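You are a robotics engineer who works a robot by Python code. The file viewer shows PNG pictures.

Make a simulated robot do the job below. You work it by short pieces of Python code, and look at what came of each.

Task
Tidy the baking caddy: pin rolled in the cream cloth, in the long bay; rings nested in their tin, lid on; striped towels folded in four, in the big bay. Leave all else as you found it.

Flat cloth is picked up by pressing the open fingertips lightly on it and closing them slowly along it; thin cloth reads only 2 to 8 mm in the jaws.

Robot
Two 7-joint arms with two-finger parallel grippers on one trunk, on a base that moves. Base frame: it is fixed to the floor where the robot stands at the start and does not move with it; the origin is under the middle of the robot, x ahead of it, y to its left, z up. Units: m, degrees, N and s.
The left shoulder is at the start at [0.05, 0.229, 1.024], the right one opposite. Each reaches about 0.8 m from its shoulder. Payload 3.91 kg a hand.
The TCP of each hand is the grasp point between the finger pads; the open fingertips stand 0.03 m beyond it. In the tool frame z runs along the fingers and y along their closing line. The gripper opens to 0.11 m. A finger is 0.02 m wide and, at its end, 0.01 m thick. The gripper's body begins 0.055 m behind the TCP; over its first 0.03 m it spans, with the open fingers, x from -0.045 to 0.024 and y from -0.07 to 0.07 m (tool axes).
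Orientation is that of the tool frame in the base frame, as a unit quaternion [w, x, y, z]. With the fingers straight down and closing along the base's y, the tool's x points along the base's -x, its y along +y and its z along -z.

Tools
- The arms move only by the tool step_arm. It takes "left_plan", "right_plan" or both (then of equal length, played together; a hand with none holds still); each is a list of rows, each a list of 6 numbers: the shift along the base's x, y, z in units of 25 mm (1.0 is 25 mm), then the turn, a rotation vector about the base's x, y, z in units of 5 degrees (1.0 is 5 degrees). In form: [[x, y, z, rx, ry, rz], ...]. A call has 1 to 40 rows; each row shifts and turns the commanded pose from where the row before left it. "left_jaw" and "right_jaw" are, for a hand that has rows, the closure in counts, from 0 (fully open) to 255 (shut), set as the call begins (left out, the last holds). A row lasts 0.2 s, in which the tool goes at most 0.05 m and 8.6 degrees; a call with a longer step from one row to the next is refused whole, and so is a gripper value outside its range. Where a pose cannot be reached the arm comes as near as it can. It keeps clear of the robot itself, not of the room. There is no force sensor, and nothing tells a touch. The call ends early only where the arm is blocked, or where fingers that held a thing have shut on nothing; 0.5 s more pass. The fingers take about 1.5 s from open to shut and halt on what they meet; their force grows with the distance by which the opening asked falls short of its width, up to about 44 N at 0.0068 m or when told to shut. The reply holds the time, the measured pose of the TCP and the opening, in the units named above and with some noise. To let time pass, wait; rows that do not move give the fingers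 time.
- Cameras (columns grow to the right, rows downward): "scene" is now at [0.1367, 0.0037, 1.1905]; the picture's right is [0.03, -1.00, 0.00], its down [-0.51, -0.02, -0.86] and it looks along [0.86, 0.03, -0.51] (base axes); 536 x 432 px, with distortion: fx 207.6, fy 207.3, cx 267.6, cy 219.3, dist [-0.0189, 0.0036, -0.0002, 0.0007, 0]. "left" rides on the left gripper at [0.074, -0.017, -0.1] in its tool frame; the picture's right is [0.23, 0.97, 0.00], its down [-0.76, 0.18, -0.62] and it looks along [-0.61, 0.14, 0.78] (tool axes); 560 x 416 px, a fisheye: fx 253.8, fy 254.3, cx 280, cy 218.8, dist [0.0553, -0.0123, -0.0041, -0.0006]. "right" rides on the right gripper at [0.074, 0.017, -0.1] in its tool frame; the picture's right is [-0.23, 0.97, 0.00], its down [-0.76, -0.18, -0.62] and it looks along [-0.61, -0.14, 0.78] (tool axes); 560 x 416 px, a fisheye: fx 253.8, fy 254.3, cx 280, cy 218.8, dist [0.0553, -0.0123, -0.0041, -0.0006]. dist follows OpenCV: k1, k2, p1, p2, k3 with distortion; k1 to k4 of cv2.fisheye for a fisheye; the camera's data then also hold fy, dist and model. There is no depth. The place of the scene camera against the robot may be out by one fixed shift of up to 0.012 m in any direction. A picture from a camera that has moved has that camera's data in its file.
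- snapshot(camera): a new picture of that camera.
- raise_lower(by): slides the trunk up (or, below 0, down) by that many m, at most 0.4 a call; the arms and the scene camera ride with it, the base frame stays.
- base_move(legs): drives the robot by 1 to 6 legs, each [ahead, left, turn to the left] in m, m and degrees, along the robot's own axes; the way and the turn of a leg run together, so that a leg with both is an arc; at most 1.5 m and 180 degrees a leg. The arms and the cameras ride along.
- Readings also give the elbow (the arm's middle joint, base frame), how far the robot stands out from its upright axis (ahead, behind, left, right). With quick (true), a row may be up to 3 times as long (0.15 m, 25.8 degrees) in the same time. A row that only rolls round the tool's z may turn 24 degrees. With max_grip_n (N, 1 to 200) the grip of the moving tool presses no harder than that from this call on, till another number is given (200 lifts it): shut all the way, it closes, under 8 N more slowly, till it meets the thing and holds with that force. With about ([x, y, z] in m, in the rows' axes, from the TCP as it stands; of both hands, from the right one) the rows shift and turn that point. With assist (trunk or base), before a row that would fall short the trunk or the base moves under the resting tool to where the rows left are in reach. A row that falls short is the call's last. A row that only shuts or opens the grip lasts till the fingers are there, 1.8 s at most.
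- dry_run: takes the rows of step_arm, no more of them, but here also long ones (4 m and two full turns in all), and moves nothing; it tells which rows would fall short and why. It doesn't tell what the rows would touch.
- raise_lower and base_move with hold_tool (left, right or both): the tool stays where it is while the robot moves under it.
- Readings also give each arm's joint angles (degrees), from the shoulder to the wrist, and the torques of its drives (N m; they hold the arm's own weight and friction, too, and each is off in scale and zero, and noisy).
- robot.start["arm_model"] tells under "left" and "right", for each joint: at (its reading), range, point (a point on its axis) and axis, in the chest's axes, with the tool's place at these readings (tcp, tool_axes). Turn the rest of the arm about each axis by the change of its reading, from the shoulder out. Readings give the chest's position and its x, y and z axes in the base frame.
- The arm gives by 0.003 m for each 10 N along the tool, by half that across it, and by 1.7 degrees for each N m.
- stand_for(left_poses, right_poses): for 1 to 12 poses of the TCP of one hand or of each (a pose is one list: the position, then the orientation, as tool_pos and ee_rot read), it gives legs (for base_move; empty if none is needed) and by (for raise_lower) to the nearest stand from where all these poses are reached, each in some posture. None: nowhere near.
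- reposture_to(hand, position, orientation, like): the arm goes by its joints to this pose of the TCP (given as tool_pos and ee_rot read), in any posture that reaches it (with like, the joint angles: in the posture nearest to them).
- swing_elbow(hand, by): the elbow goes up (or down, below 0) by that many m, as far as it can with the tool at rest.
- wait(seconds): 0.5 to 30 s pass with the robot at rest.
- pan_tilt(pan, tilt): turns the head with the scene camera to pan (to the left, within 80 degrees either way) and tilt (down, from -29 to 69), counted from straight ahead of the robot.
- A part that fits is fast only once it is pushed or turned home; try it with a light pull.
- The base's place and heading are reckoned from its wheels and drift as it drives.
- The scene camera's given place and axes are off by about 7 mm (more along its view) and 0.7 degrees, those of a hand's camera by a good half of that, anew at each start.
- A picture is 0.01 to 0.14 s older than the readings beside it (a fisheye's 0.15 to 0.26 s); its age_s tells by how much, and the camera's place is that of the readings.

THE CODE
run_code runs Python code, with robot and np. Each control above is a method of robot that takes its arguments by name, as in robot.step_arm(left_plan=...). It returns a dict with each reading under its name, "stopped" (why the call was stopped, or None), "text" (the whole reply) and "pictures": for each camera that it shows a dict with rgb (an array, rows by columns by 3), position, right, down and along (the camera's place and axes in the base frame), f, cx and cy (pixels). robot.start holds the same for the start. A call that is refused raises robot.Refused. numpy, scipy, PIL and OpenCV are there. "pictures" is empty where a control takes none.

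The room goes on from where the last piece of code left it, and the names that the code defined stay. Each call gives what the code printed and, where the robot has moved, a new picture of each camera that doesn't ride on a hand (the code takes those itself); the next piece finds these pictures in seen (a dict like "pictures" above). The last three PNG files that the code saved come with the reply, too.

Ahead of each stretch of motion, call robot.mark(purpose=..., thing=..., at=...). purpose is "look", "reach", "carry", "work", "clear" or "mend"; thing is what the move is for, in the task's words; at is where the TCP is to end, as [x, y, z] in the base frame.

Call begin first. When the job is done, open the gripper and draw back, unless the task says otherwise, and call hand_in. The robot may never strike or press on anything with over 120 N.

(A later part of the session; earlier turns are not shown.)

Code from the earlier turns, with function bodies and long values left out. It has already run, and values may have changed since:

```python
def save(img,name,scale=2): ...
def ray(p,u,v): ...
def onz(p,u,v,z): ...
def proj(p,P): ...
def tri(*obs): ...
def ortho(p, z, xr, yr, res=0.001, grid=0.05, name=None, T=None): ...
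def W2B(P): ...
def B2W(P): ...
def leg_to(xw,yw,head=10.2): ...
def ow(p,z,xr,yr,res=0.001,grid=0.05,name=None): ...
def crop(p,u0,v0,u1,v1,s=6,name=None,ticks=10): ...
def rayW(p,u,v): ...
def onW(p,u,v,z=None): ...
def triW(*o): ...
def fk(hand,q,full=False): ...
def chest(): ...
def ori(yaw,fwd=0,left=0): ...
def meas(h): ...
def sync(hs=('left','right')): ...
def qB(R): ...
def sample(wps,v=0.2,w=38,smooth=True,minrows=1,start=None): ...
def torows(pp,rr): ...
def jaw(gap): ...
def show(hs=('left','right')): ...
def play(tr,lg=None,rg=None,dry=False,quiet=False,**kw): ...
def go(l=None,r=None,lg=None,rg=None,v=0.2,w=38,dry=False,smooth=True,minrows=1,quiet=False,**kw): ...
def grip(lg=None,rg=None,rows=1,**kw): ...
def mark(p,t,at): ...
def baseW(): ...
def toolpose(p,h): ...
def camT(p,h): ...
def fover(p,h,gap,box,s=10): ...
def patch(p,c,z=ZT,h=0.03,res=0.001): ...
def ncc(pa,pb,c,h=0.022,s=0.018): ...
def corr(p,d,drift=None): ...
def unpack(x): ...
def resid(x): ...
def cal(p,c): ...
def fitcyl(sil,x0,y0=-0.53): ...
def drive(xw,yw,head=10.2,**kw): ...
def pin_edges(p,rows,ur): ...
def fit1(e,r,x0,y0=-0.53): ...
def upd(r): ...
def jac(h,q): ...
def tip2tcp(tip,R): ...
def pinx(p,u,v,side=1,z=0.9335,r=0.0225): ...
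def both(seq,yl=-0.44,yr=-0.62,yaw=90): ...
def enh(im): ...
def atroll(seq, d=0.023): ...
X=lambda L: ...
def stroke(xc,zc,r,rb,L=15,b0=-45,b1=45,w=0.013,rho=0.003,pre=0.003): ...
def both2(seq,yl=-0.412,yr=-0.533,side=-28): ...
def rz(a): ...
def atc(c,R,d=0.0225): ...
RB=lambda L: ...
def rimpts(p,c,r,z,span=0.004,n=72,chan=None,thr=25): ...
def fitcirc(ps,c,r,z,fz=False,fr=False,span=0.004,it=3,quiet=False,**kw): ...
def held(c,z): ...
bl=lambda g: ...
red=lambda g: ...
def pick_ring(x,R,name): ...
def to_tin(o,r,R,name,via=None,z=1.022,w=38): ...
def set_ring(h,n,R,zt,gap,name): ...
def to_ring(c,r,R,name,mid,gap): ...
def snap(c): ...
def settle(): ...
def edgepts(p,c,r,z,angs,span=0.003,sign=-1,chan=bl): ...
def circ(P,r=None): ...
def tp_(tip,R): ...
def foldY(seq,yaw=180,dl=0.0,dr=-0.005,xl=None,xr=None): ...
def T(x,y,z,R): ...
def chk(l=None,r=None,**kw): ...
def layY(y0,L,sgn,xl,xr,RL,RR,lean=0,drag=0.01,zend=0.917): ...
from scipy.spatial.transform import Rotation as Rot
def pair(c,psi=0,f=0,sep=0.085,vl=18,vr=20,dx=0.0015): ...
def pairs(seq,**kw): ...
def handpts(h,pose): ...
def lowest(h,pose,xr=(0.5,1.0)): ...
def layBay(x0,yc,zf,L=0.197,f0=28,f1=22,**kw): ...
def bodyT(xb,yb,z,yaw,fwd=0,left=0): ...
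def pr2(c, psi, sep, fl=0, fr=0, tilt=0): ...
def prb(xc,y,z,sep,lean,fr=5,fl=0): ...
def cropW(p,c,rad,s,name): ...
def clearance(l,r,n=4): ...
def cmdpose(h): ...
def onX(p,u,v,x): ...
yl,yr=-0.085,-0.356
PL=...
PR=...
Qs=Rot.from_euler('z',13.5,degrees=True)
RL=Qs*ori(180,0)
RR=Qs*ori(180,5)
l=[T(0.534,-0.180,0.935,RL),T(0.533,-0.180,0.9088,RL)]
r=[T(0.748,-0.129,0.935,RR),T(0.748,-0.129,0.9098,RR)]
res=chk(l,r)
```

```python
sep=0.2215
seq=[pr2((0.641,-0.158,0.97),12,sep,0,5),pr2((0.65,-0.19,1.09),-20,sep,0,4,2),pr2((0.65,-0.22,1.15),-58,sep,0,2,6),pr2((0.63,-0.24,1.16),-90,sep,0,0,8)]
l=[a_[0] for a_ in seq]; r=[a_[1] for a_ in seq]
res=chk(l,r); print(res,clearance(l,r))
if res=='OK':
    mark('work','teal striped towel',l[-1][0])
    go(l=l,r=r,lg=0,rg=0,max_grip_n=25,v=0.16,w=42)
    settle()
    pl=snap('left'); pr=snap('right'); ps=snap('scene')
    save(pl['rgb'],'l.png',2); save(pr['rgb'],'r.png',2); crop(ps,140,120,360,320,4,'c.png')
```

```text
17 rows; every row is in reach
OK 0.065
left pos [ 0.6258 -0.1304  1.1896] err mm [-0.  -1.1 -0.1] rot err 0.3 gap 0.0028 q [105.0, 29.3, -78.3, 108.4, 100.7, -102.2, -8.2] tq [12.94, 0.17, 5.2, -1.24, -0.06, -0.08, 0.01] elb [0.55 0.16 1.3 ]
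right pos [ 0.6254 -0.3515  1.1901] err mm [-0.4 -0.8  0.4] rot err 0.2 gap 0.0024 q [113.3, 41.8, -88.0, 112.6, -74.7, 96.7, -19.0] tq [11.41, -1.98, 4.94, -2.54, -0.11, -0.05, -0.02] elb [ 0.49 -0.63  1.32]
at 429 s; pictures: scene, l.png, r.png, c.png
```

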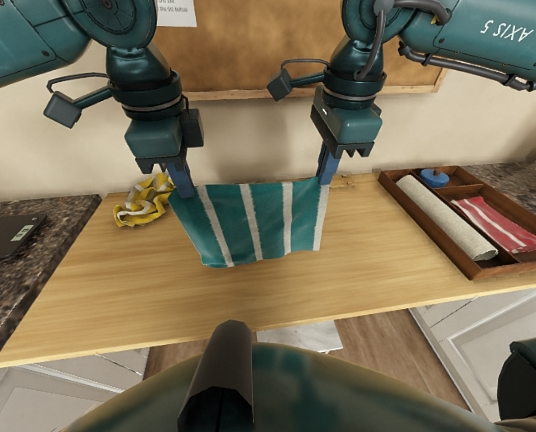

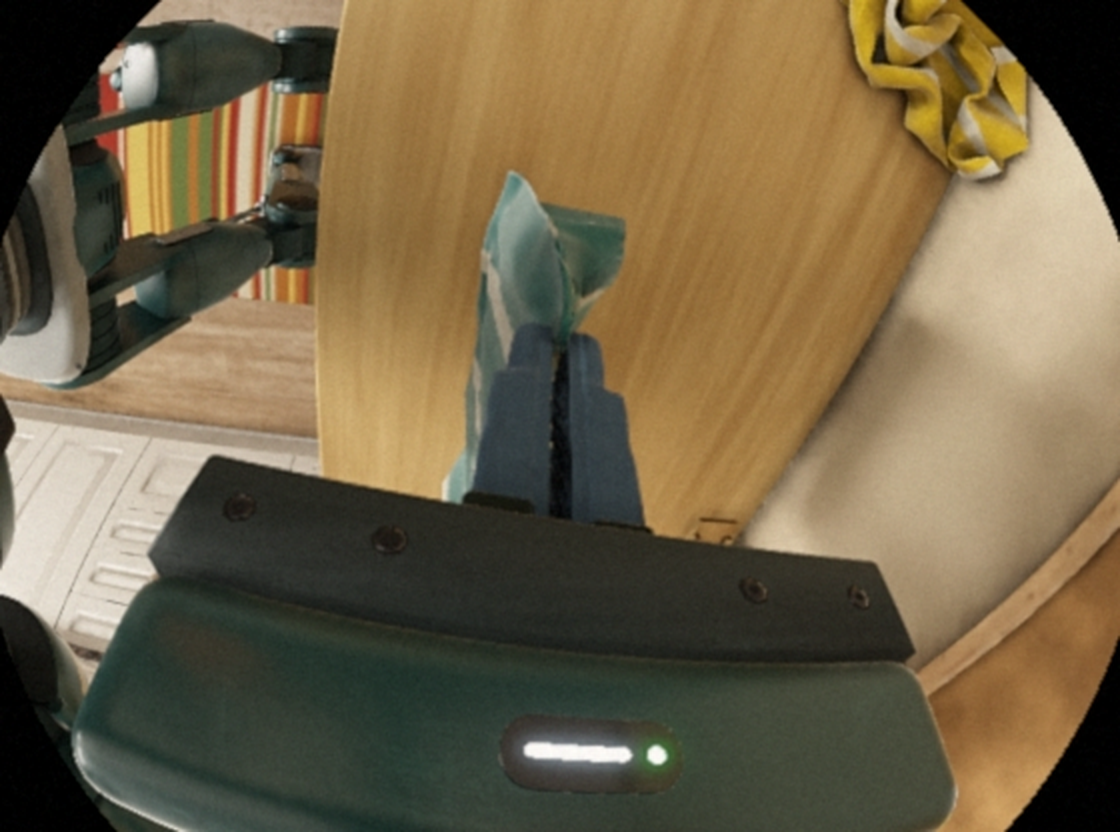

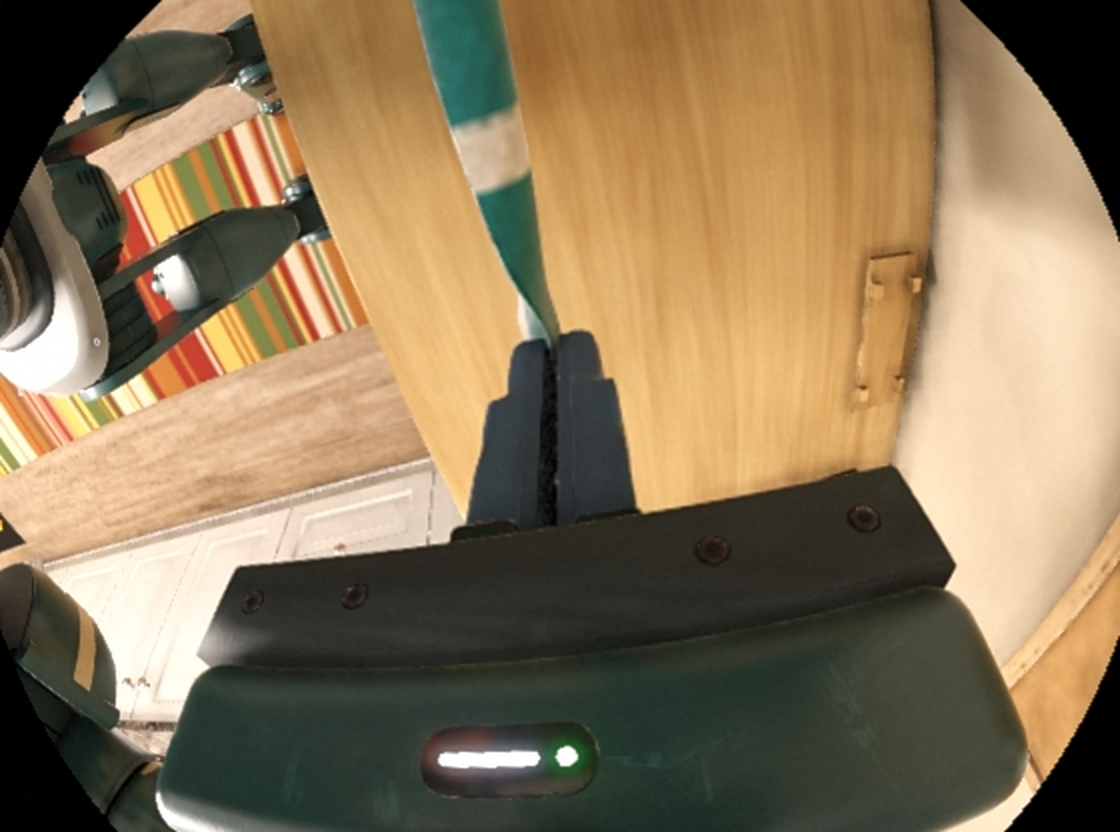

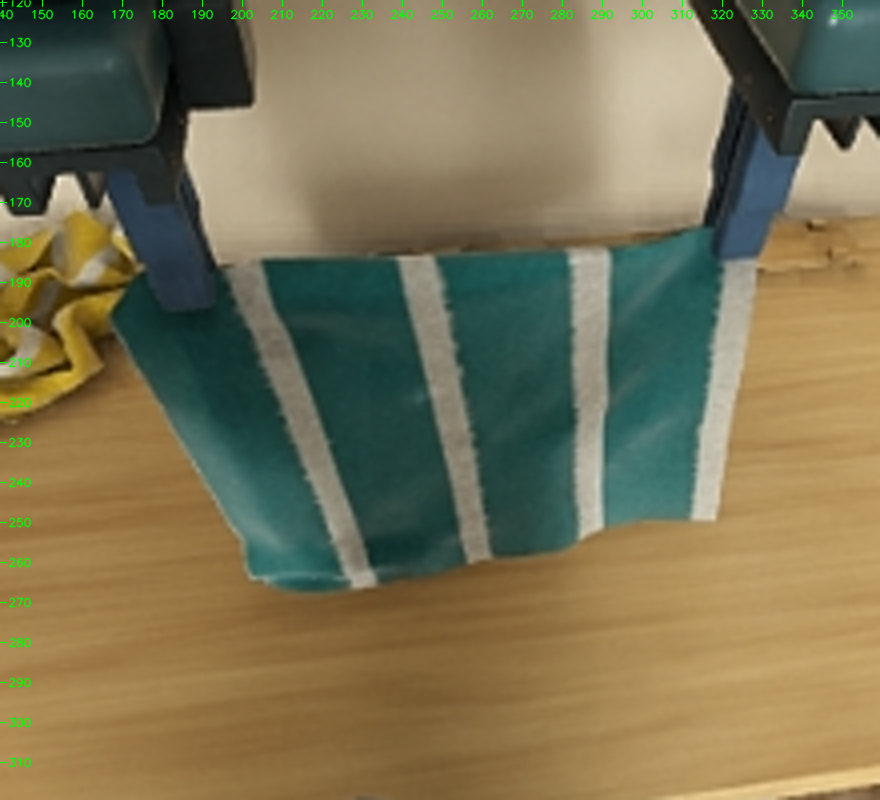

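```python
crop(pl,215,70,335,200,8,'a.png'); crop(pr,195,0,305,190,5,'b.png')
print(triW((pl,256,86),(ps,202,264)),onW(pl,312,109,0.96),onW(pl,272,102,0.96))
print(onX(ps,318.5,249.5,0.62))
```

```text
(array([ 0.6253, -0.1135,  0.9669]), [0.0025, 0.0025]) [ 0.70658349 -0.13128381  0.96      ] [ 0.65196344 -0.13350669  0.96      ]
[ 0.62       -0.37851142  0.97209377]
at 429 s; pictures: a.png, b.png
```

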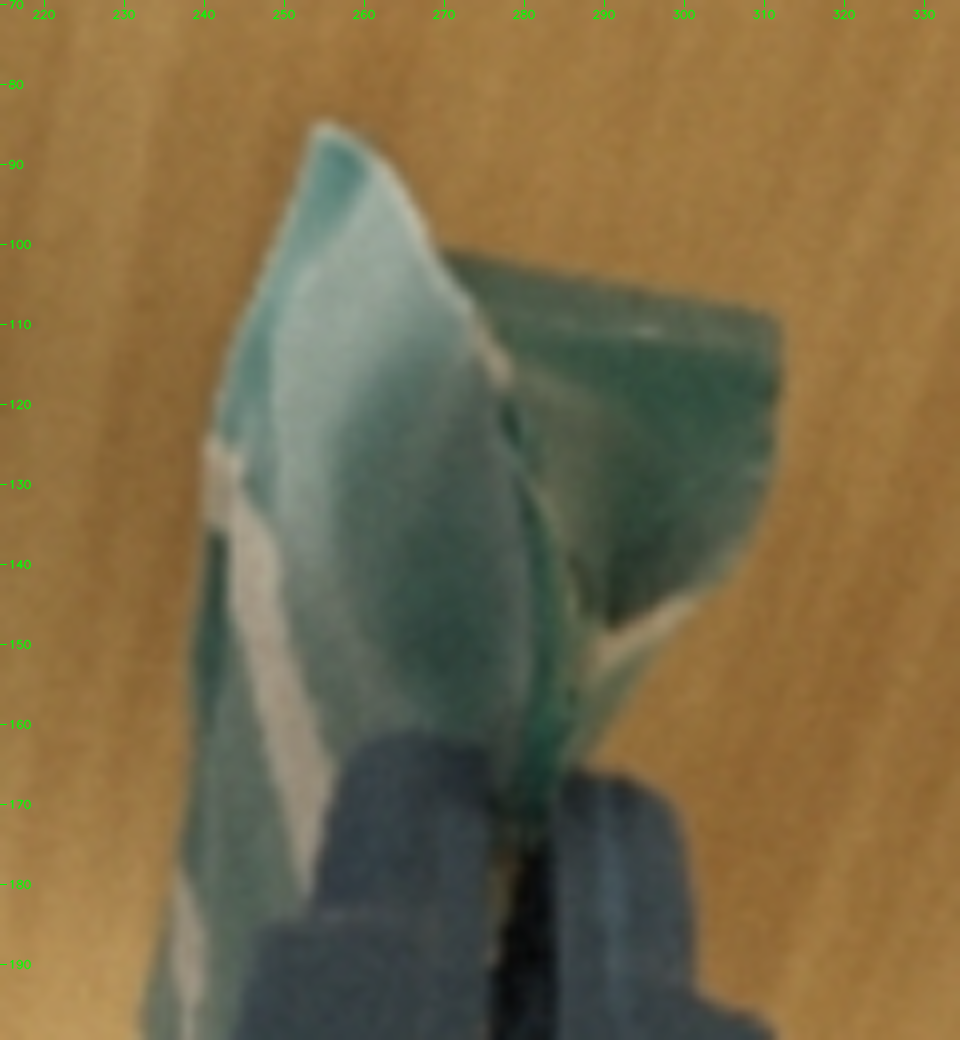

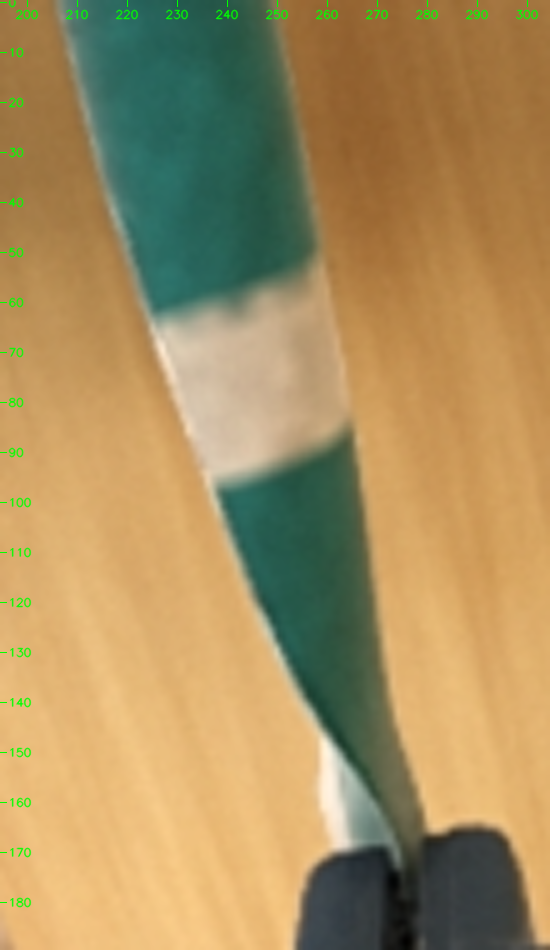

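```python
lay=[(0.76,0.235,16),(0.84,0.21,22),(0.83,0.19,22),(0.795,0.178,22),(0.745,0.14,22),(0.675,0.08,22),(0.615,0.032,22),(0.588,0.017,22),(0.572,0.011,22)]
seq=[pr2((x,-0.25,0.911+z),-90,0.224,0,0,t_) for x,z,t_ in lay]
l=[a_[0] for a_ in seq]; r=[a_[1] for a_ in seq]
res=chk(l,r); print(res,lowest('left',l[-1],(0.3,1)))
if res=='OK':
    mark('work','teal striped towel',l[-1][0])
    go(l=l[:2],r=r[:2],v=0.16,quiet=True)
    go(l=l[2:],r=r[2:],v=0.11)
    settle()
    pl=snap('left'); pr=snap('right'); ps=snap('scene')
    save(pl['rgb'],'l.png',2); save(pr['rgb'],'r.png',2); ow(ps,0.912,(0.48,0.88),(-0.47,-0.02),res=0.0005,name='a.png')
```

```text
16 rows; every row is in reach
OK [ 0.475 -0.183  0.975]
left pos [ 0.5609 -0.1394  0.9498] err mm [ 0.1 -1.4 -0. ] rot err 0.3 gap 0.0028 q [80.5, 28.1, -103.5, 131.8, 50.5, -88.9, 18.3] tq [10.51, 0.62, 4.55, 1.94, -0.3, -0.47, 0.03] elb [0.56 0.15 1.17]
right pos [ 0.5615 -0.3632  0.9507] err mm [ 0.7 -1.2  0.9] rot err 0.2 gap 0.0022 q [86.8, 48.4, -111.2, 139.4, -132.1, 78.5, 7.8] tq [9.84, -0.3, 3.63, 1.26, -0.18, 0.14, -0.01] elb [ 0.49 -0.65  1.2 ]
at 436 s; pictures: scene, l.png, r.png, a.png
```

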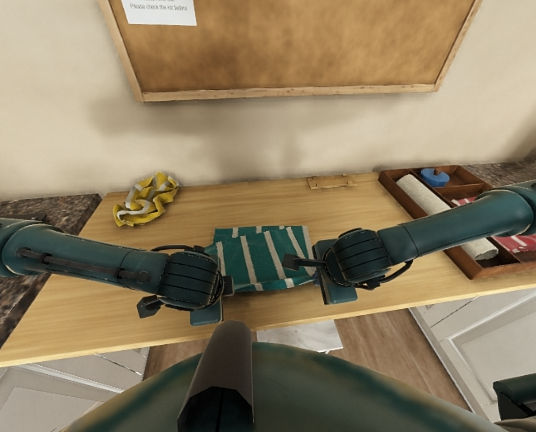

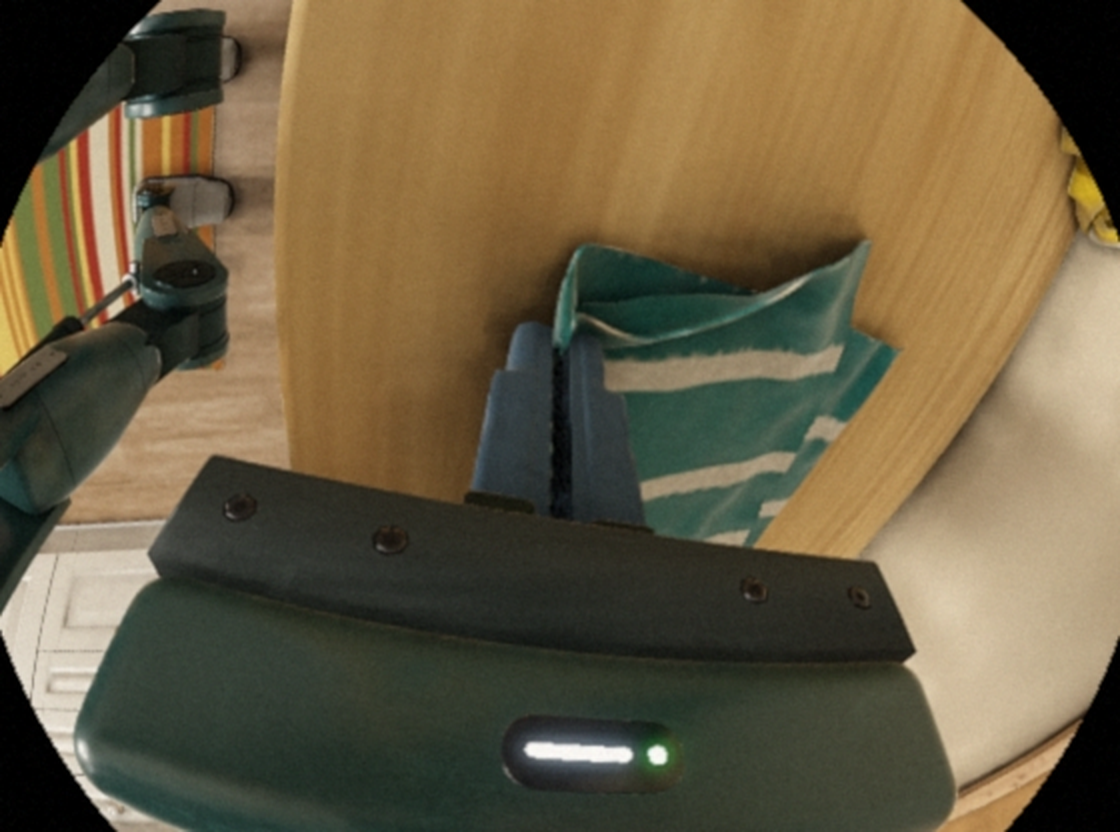

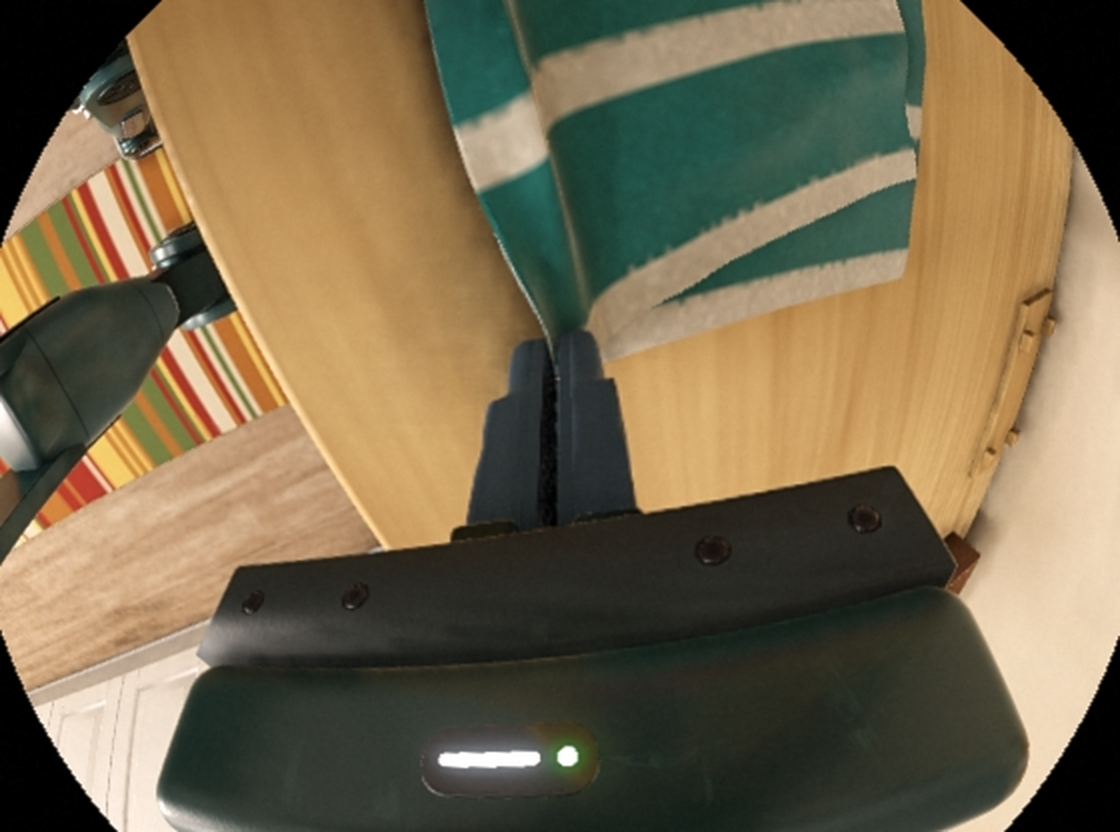

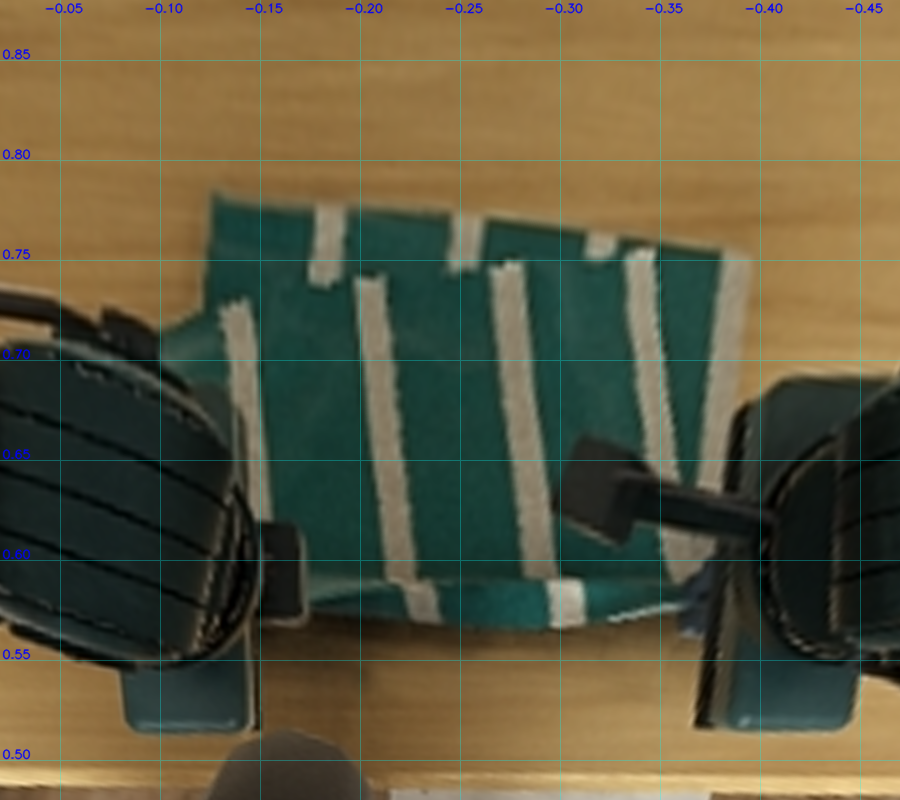

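```python
mark('clear','teal striped towel',np.array([0.55,-0.14,0.99]))
grip(lg=0.016,rg=0.016)
a1=pr2((0.552,-0.25,0.923),-90,0.224,0,0,22)
go(l=[a1[0]],r=[a1[1]],v=0.06,quiet=True)
l=[T(0.545,-0.135,0.97,ori(95,18)),T(0.62,-0.12,1.0,ori(135,8)),T(0.70,-0.11,0.99,ori(186,0))]
r=[T(0.545,-0.362,0.97,ori(95,18)),T(0.64,-0.36,0.99,ori(135,8)),T(0.735,-0.335,0.965,ori(186,0))]
res=chk(l,r); print(res,clearance(l,r))
if res=='OK':
    mark('mend','teal striped towel',l[-1][0])
    go(l=l,r=r,lg=0.036,rg=0.03,v=0.17,w=42)
    settle()
    pl=snap('left'); pr=snap('right'); ps=snap('scene')
    save(pl['rgb'],'l.png',2); ow(pr,0.912,(0.62,0.84),(-0.44,-0.04),res=0.0004,grid=0.02,name='b.png'); ow(ps,0.912,(0.48,0.88),(-0.47,-0.02),res=0.0005,name='a.png')
```

```text
left pos [ 0.5609 -0.139   0.9497] err mm [ 0.2 -1.  -0.1] rot err 0.3 gap 0.016 q [80.5, 28.2, -103.5, 131.8, 50.4, -88.8, 18.3] tq [11.2, -0.31, 4.64, 1.93, -0.35, -0.27, 0.05] elb [0.56 0.15 1.17]
right pos [ 0.5617 -0.3632  0.9509] err mm [ 0.9 -1.2  1.1] rot err 0.2 gap 0.0164 q [86.8, 48.4, -111.2, 139.3, -132.1, 78.5, 7.7] tq [9.55, -0.32, 4.02, 1.61, -0.3, 0.02, 0.1] elb [ 0.49 -0.65  1.2 ]
16 rows; every row is in reach
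OK 0.065
left pos [ 0.7008 -0.1113  1.0202] err mm [ 0.8 -1.3  0.2] rot err 0.3 gap 0.0358 q [82.2, 28.3, -82.0, 93.7, 83.3, -95.0, 71.4] tq [14.91, 0.58, 6.09, 1.47, -0.03, -0.01, -0.02] elb [0.56 0.15 1.19]
right pos [ 0.7352 -0.3366  0.9951] err mm [ 0.2 -1.6  0.1] rot err 0.2 gap 0.0304 q [94.7, 28.3, -103.9, 85.0, -84.7, 78.9, -131.1] tq [14.77, -0.42, 5.01, -0.23, -0.05, -0.16, 0.07] elb [ 0.55 -0.57  1.24]
at 442 s; pictures: scene, l.png, b.png, a.png
```

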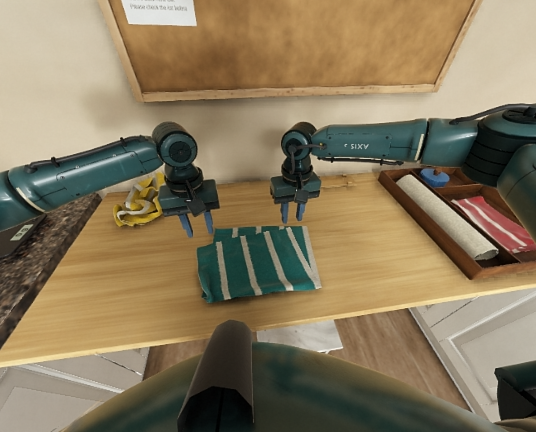

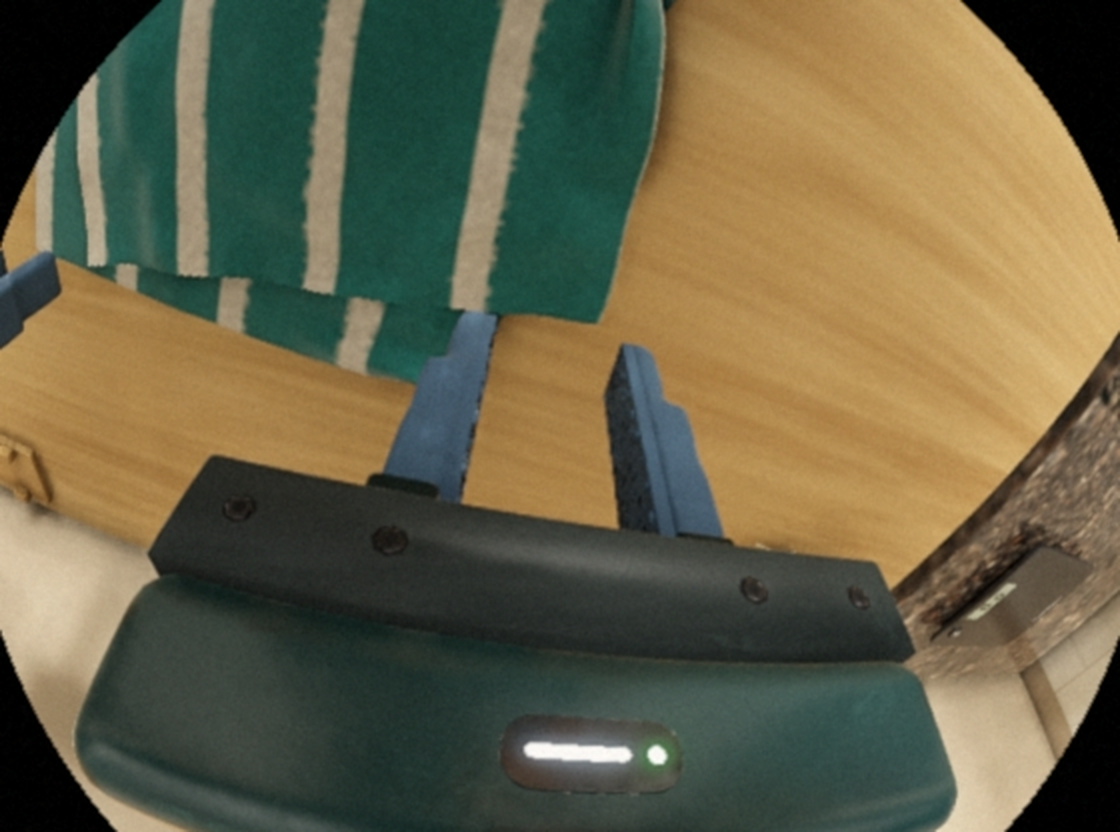

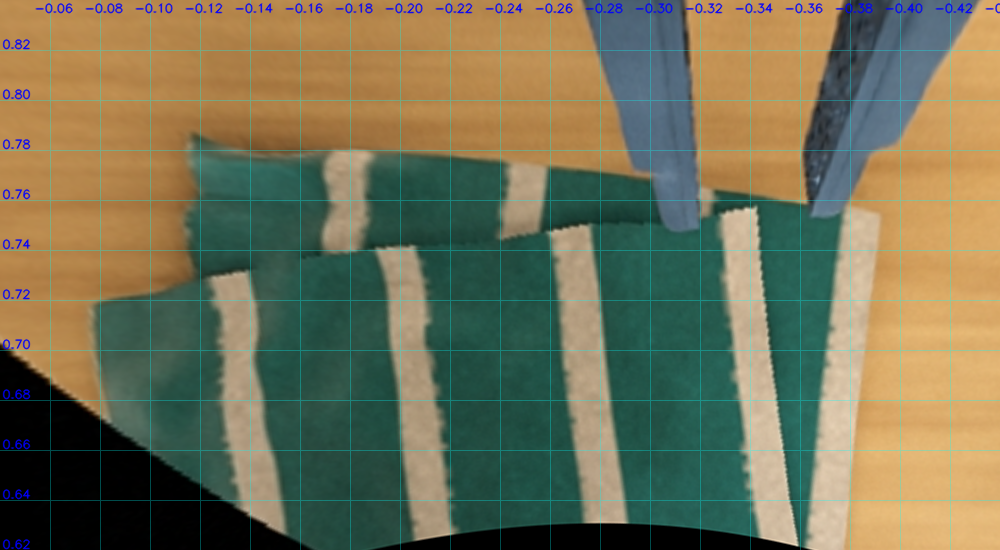

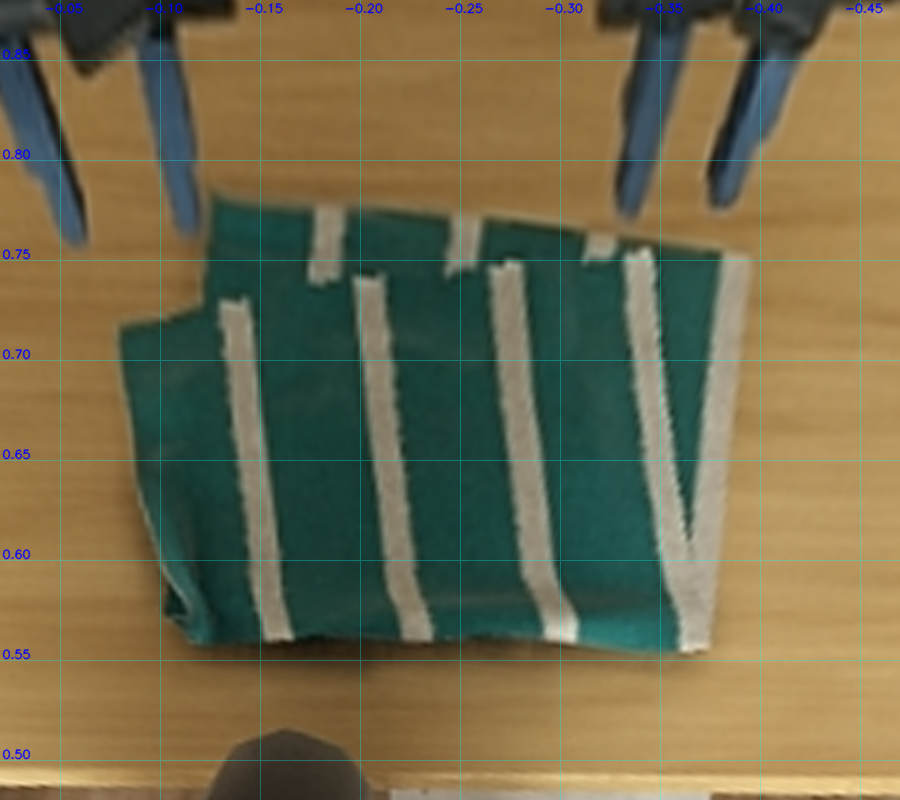

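```python
cP=onW(pl,300,161,0.912); print(cP)
cW=np.array([0.757,-0.342])
Q8=Rot.from_euler('z',8,degrees=True); ex=Q8.apply([1,0,0])[:2]; ey=Q8.apply([0,1,0])[:2]
RL=Q8*ori(180,0); RR=Q8*ori(180,18)
tl=cP[:2]-0.012*ex-(0.006+0.0145)*ey+np.array([0,0.001]); tr=cW-0.005*ex+(0.006+0.0145)*ey+np.array([0,0.0012])
l=[T(*tl,0.935,RL),T(*tl,0.9097,RL)]; r=[T(*tr,0.935,RR),T(*tr,0.9135,RR)]
res=chk(l,r); print(res,clearance(l,r))
if res=='OK':
    go(l=l,r=r,lg=0.029,rg=0.029,v=0.1)
    tl2=tl-0.0135*ey; tr2=tr+0.0135*ey
    go(l=[T(*tl2,0.9097,RL)],r=[T(*tr2,0.9135,RR)],lg=0,rg=0,max_grip_n=7.5,v=0.0095,smooth=False)
    go(l=[T(*(tl2-0.025*ex),0.965,RL)],r=[T(*(tr2-0.025*ex),0.967,RR)],lg=0,rg=0,max_grip_n=25,v=0.08)
    settle()
    pl=snap('left'); pr=snap('right'); ps=snap('scene')
    save(pl['rgb'],'l.png',1); save(pr['rgb'],'r.png',1); crop(ps,180,190,340,320,6,'c.png')
```

```text
[ 0.71782846 -0.08163625  0.912     ]
6 rows; every row is in reach
OK 0.082
left pos [ 0.7099 -0.1034  0.944 ] err mm [ 1.1 -0.8  4.3] rot err 0.5 gap 0.0292 q [74.6, 28.4, -84.9, 89.7, 76.4, -87.2, 69.5] tq [10.62, 0.3, 3.24, 1.06, -0.07, 0.28, 0.04] elb [0.55 0.15 1.15]
right pos [ 0.7395 -0.3236  0.944 ] err mm [-0.5 -1.1  2. ] rot err 0.2 gap 0.0274 q [90.5, 31.4, -108.8, 96.7, -108.8, 62.4, -116.7] tq [13.21, -0.14, 4.59, 0.23, 0.07, -0.04, 0.03] elb [ 0.54 -0.58  1.22]
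left pos [ 0.7113 -0.1177  0.9439] err mm [ 0.6 -1.7  4.2] rot err 0.6 gap 0.0 q [74.6, 26.0, -84.8, 88.3, 75.9, -87.5, 70.5] tq [11.35, 0.05, 2.69, 0.8, -0.03, -0.12, 0.02] elb [0.56 0.14 1.15]
right pos [ 0.7375 -0.3104  0.9437] err mm [-0.6 -1.3  1.7] rot err 0.1 gap 0.0 q [90.3, 29.3, -108.4, 96.2, -108.8, 63.3, -115.2] tq [12.87, -0.24, 5.23, -0.33, -0.09, 0.0, -0.01] elb [ 0.55 -0.57  1.22]
left pos [ 0.6864 -0.1202  0.9949] err mm [ 0.4 -0.8 -0.1] rot err 0.4 gap 0.0 q [78.9, 28.1, -82.8, 96.4, 80.2, -92.9, 76.1] tq [14.66, -0.45, 5.94, 1.03, 0.18, -0.19, -0.03] elb [0.56 0.15 1.17]
right pos [ 0.7136 -0.3141  0.9956] err mm [ 0.2 -1.5  0.1] rot err 0.3 gap 0.0 q [95.8, 33.1, -106.0, 104.7, -105.4, 68.8, -113.0] tq [13.71, -0.55, 5.39, -0.77, -0.2, -0.21, 0.05] elb [ 0.54 -0.59  1.25]
at 448 s; pictures: scene, l.png, r.png, c.png
```

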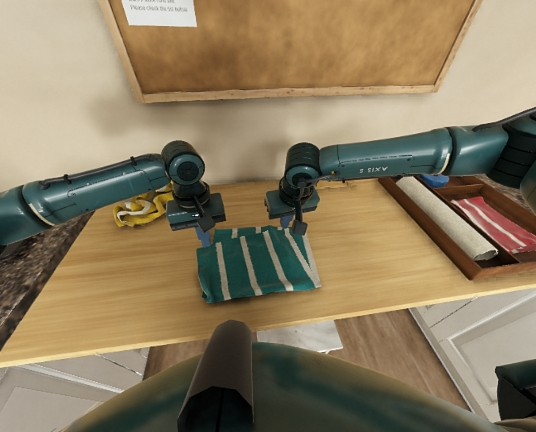

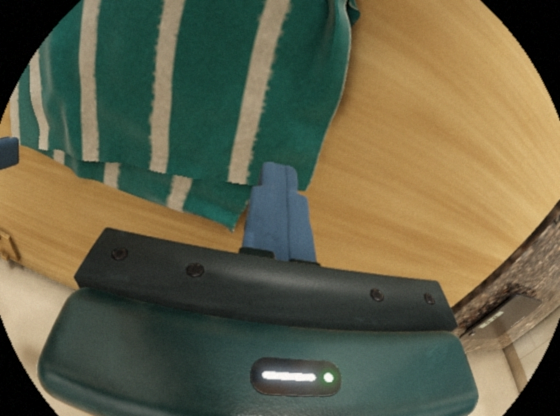

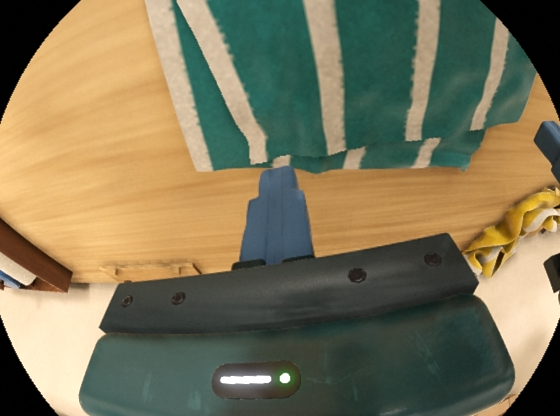

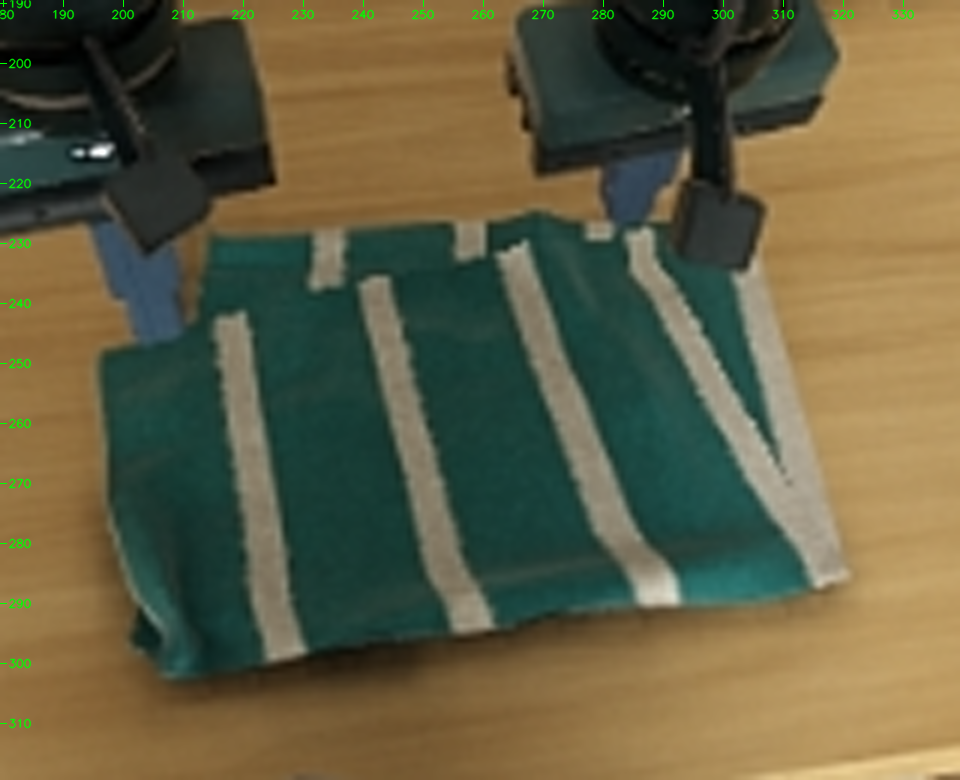

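```python
ow(pl,0.911,(0.68,0.82),(-0.24,-0.04),res=0.0002,grid=0.01,name='a.png'); ow(pr,0.911,(0.68,0.82),(-0.44,-0.24),res=0.0002,grid=0.01,name='b.png')
```

```text
at 448 s; pictures: a.png, b.png
```

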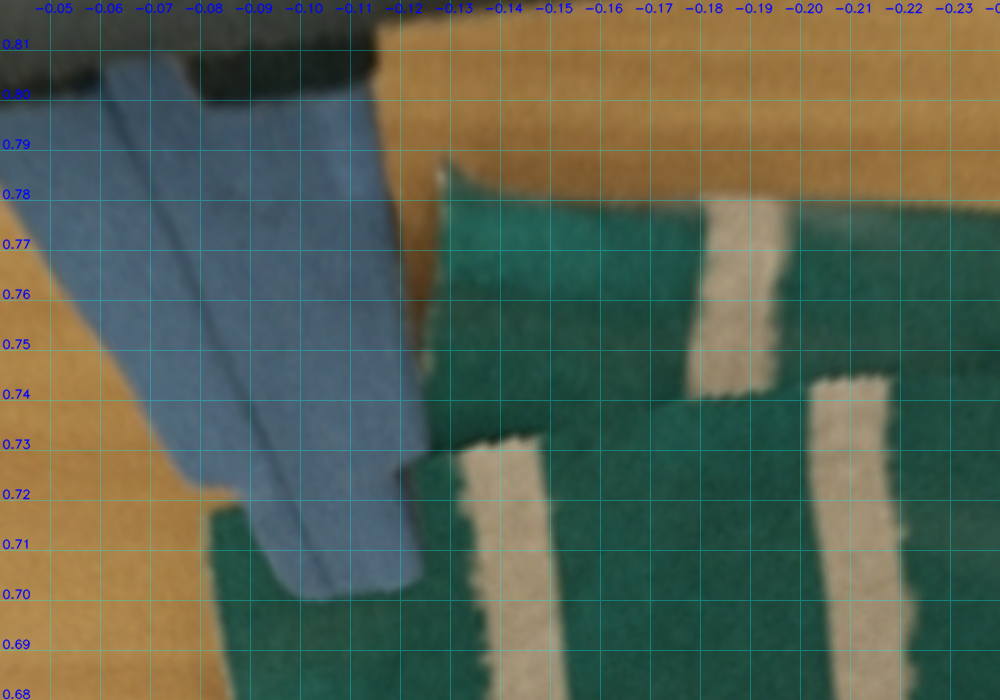

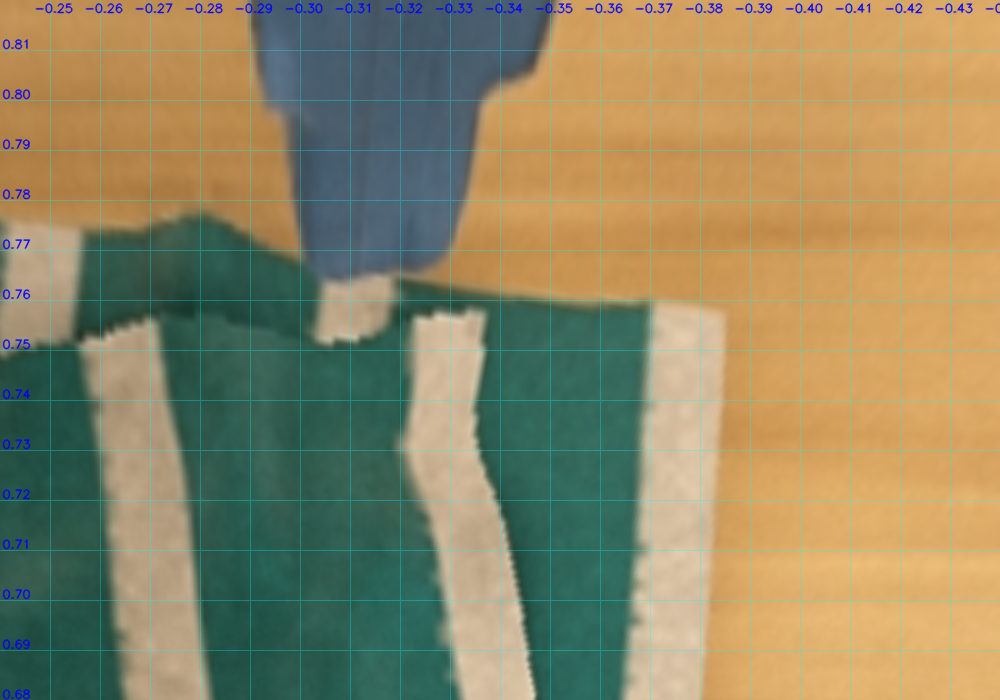

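```python
RL=ori(177,0); RR=ori(177,0)
l=[T(0.755,-0.147,0.945,RL),T(0.768,-0.152,0.925,RL),T(0.768,-0.152,0.9088,RL)]; r=[T(0.742,-0.355,0.945,RR),T(0.7465,-0.3625,0.925,RR),T(0.7465,-0.3625,0.9088,RR)]
res=chk(l,r); print(res,clearance(l,r))
if res=='OK':
    mark('mend','teal striped towel',l[-1][0])
    go(l=l[:2],r=r[:2],lg=0.037,rg=0.033,v=0.1,quiet=True)
    go(l=l[2:],r=r[2:],v=0.05)
    grip(lg=0,rg=0,max_grip_n=7.5)
    pl=snap('left'); pr=snap('right'); save(pl['rgb'],'l.png',1); save(pr['rgb'],'r.png',1)
```

```text
6 rows; every row is in reach
OK 0.06
left pos [ 0.7681 -0.1532  0.9433] err mm [ 0.1 -1.2  4.5] rot err 0.5 gap 0.037 q [76.9, 13.9, -85.6, 66.9, 77.7, -85.7, 50.6] tq [12.78, -0.14, 3.4, 0.83, -0.22, -0.09, 0.01] elb [0.57 0.08 1.16]
right pos [ 0.7467 -0.3638  0.9416] err mm [ 0.2 -1.3  2.8] rot err 0.3 gap 0.033 q [88.3, 29.8, -104.9, 80.6, -88.7, 74.0, -127.1] tq [13.11, -0.67, 4.04, 0.52, 0.24, -0.01, 0.09] elb [ 0.55 -0.57  1.21]
left pos [ 0.7682 -0.1557  0.943 ] err mm [ 0.2 -3.7  4.2] rot err 0.7 gap 0.0024 q [76.8, 13.6, -85.5, 66.8, 77.5, -85.7, 50.5] tq [13.31, 1.93, 2.58, -0.04, -0.46, -0.58, 0.07] elb [0.58 0.08 1.16]
right pos [ 0.7464 -0.3637  0.9416] err mm [-0.1 -1.2  2.8] rot err 0.4 gap 0.0018 q [88.3, 29.9, -104.8, 80.7, -88.7, 74.0, -127.2] tq [12.27, -0.46, 3.41, -0.31, 0.01, 0.11, -0.03] elb [ 0.55 -0.57  1.21]
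at 454 s; pictures: scene, l.png, r.png
```

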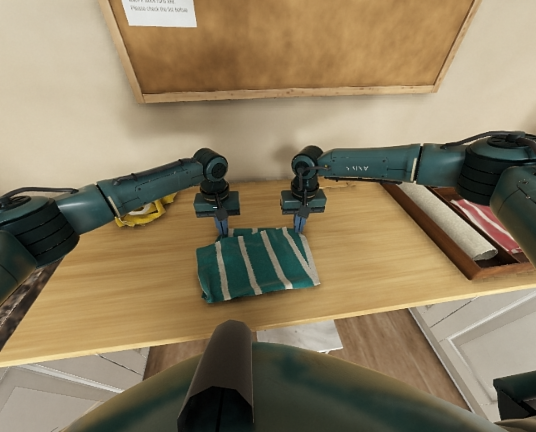

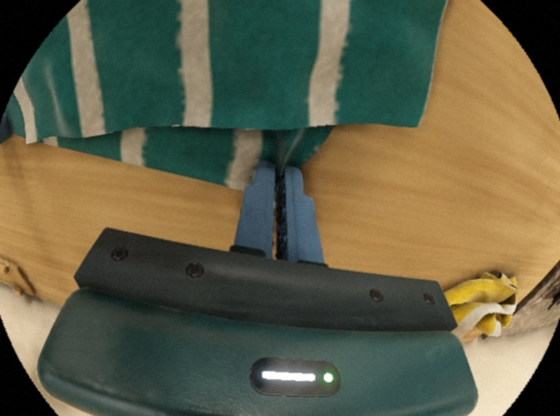

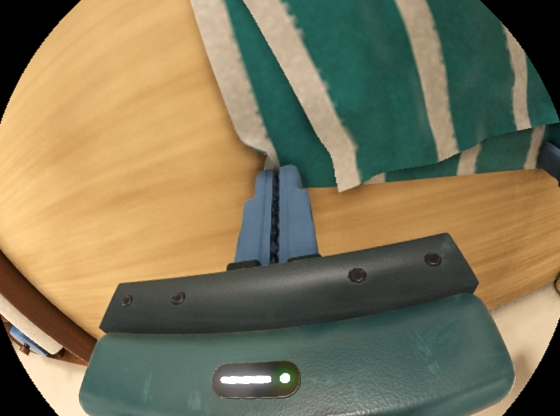

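```python
yl,yr=-0.158,-0.362
l=[T(0.762,yl,0.97,ori(178,2)),T(0.76,yl,1.15,ori(180,12)),T(0.815,yl,1.35,ori(180,30))]
r=[T(0.745,yr,0.97,ori(178,2)),T(0.755,yr,1.15,ori(180,12)),T(0.815,yr,1.35,ori(180,30))]
res=chk(l,r); print(res,clearance(l,r))
if res=='OK':
    mark('work','teal striped towel',l[-1][0])
    go(l=l,r=r,lg=0,rg=0,max_grip_n=25,v=0.18)
    settle()
    pl=snap('left'); pr=snap('right'); ps=snap('scene')
    save(pl['rgb'],'l.png',1); save(pr['rgb'],'r.png',1); crop(ps,160,40,380,260,4,'c.png')
```

```text
14 rows; every row is in reach
OK 0.064
left pos [ 0.8008 -0.159   1.3762] err mm [ 0.8 -1.   0.2] rot err 0.3 gap 0.0024 q [117.9, 6.4, -72.1, 53.3, 77.1, -102.9, 45.7] tq [14.73, 0.98, 3.54, 0.04, -0.29, 0.3, 0.08] elb [0.55 0.04 1.38]
right pos [ 0.8006 -0.364   1.3761] err mm [ 0.6 -2.   0.1] rot err 0.3 gap 0.0014 q [126.0, 22.9, -90.1, 62.6, -85.7, 94.3, -141.0] tq [13.56, -0.73, 3.86, -1.41, -0.24, -0.49, -0.01] elb [ 0.51 -0.54  1.4 ]
at 459 s; pictures: scene, l.png, r.png, c.png
```

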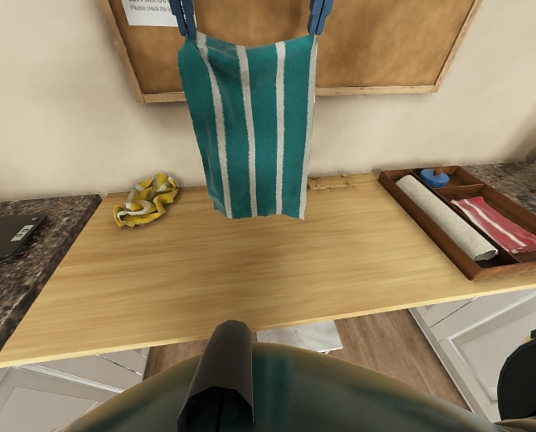

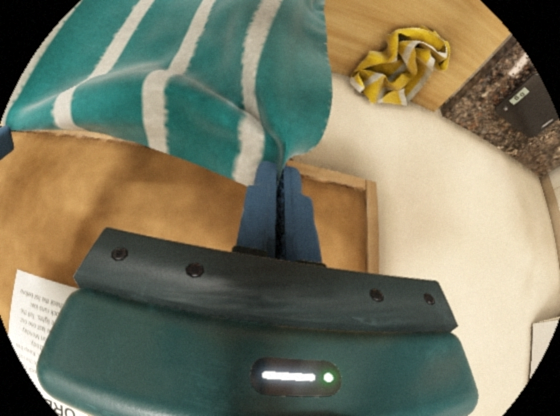

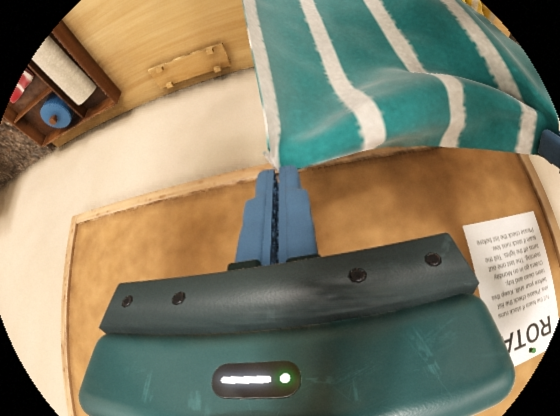

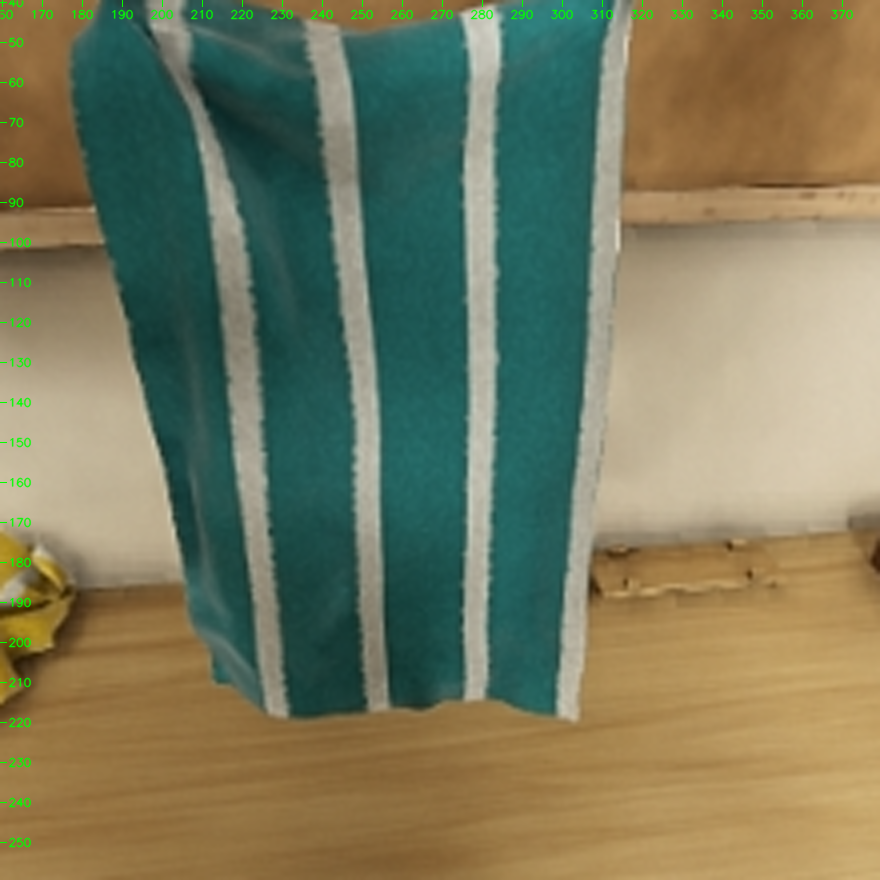

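```python
for uv in [(213,210),(230,219),(265,216),(303,219)]: print(onX(ps,*uv,0.80).round(3),onX(ps,*uv,0.82).round(3))
yl,yr=-0.152,-0.369
L_=0.412
PP=[(0.835,L_+0.012,30),(0.825,L_-0.004,29),(0.78,L_-0.018,25),(0.68,0.305,14),(0.59,0.222,4),(0.575,0.212,2)]
l=[T(x,yl,0.911+h_,ori(180,f)) for x,h_,f in PP]; r=[T(x,yr,0.911+h_,ori(180,f)) for x,h_,f in PP]
res=chk(l,r); print(res)
if res=='OK':
    mark('work','teal striped towel',l[-1][0])
    go(l=l,r=r,v=0.12)
    settle()
    pl=snap('left'); pr=snap('right'); ps=snap('scene')
    save(pl['rgb'],'l.png',2); save(pr['rgb'],'r.png',2); crop(ps,140,130,380,330,4,'c.png')
```

```text
[ 0.8   -0.13   0.969] [ 0.82  -0.126  0.952]
[ 0.8   -0.173  0.927] [ 0.82  -0.171  0.908]
[ 0.8   -0.278  0.925] [ 0.82  -0.281  0.906]
[ 0.8   -0.401  0.894] [ 0.82  -0.409  0.874]
11 rows; every row is in reach
OK
left pos [ 0.5743 -0.1528  1.1528] err mm [ 0.4 -0.8 -0.2] rot err 0.1 gap 0.0024 q [105.7, 27.0, -83.5, 115.1, 106.4, -96.1, 90.5] tq [12.83, 0.09, 5.43, -1.1, 0.14, -0.13, 0.09] elb [0.55 0.15 1.3 ]
right pos [ 0.5737 -0.3713  1.1522] err mm [-0.2 -2.3 -0.8] rot err 0.1 gap 0.0016 q [115.4, 48.6, -94.3, 123.4, -69.9, 92.5, -106.1] tq [9.92, -2.45, 4.48, -1.74, -0.03, -0.15, 0.11] elb [ 0.47 -0.65  1.32]
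at 465 s; pictures: scene, l.png, r.png, c.png
```

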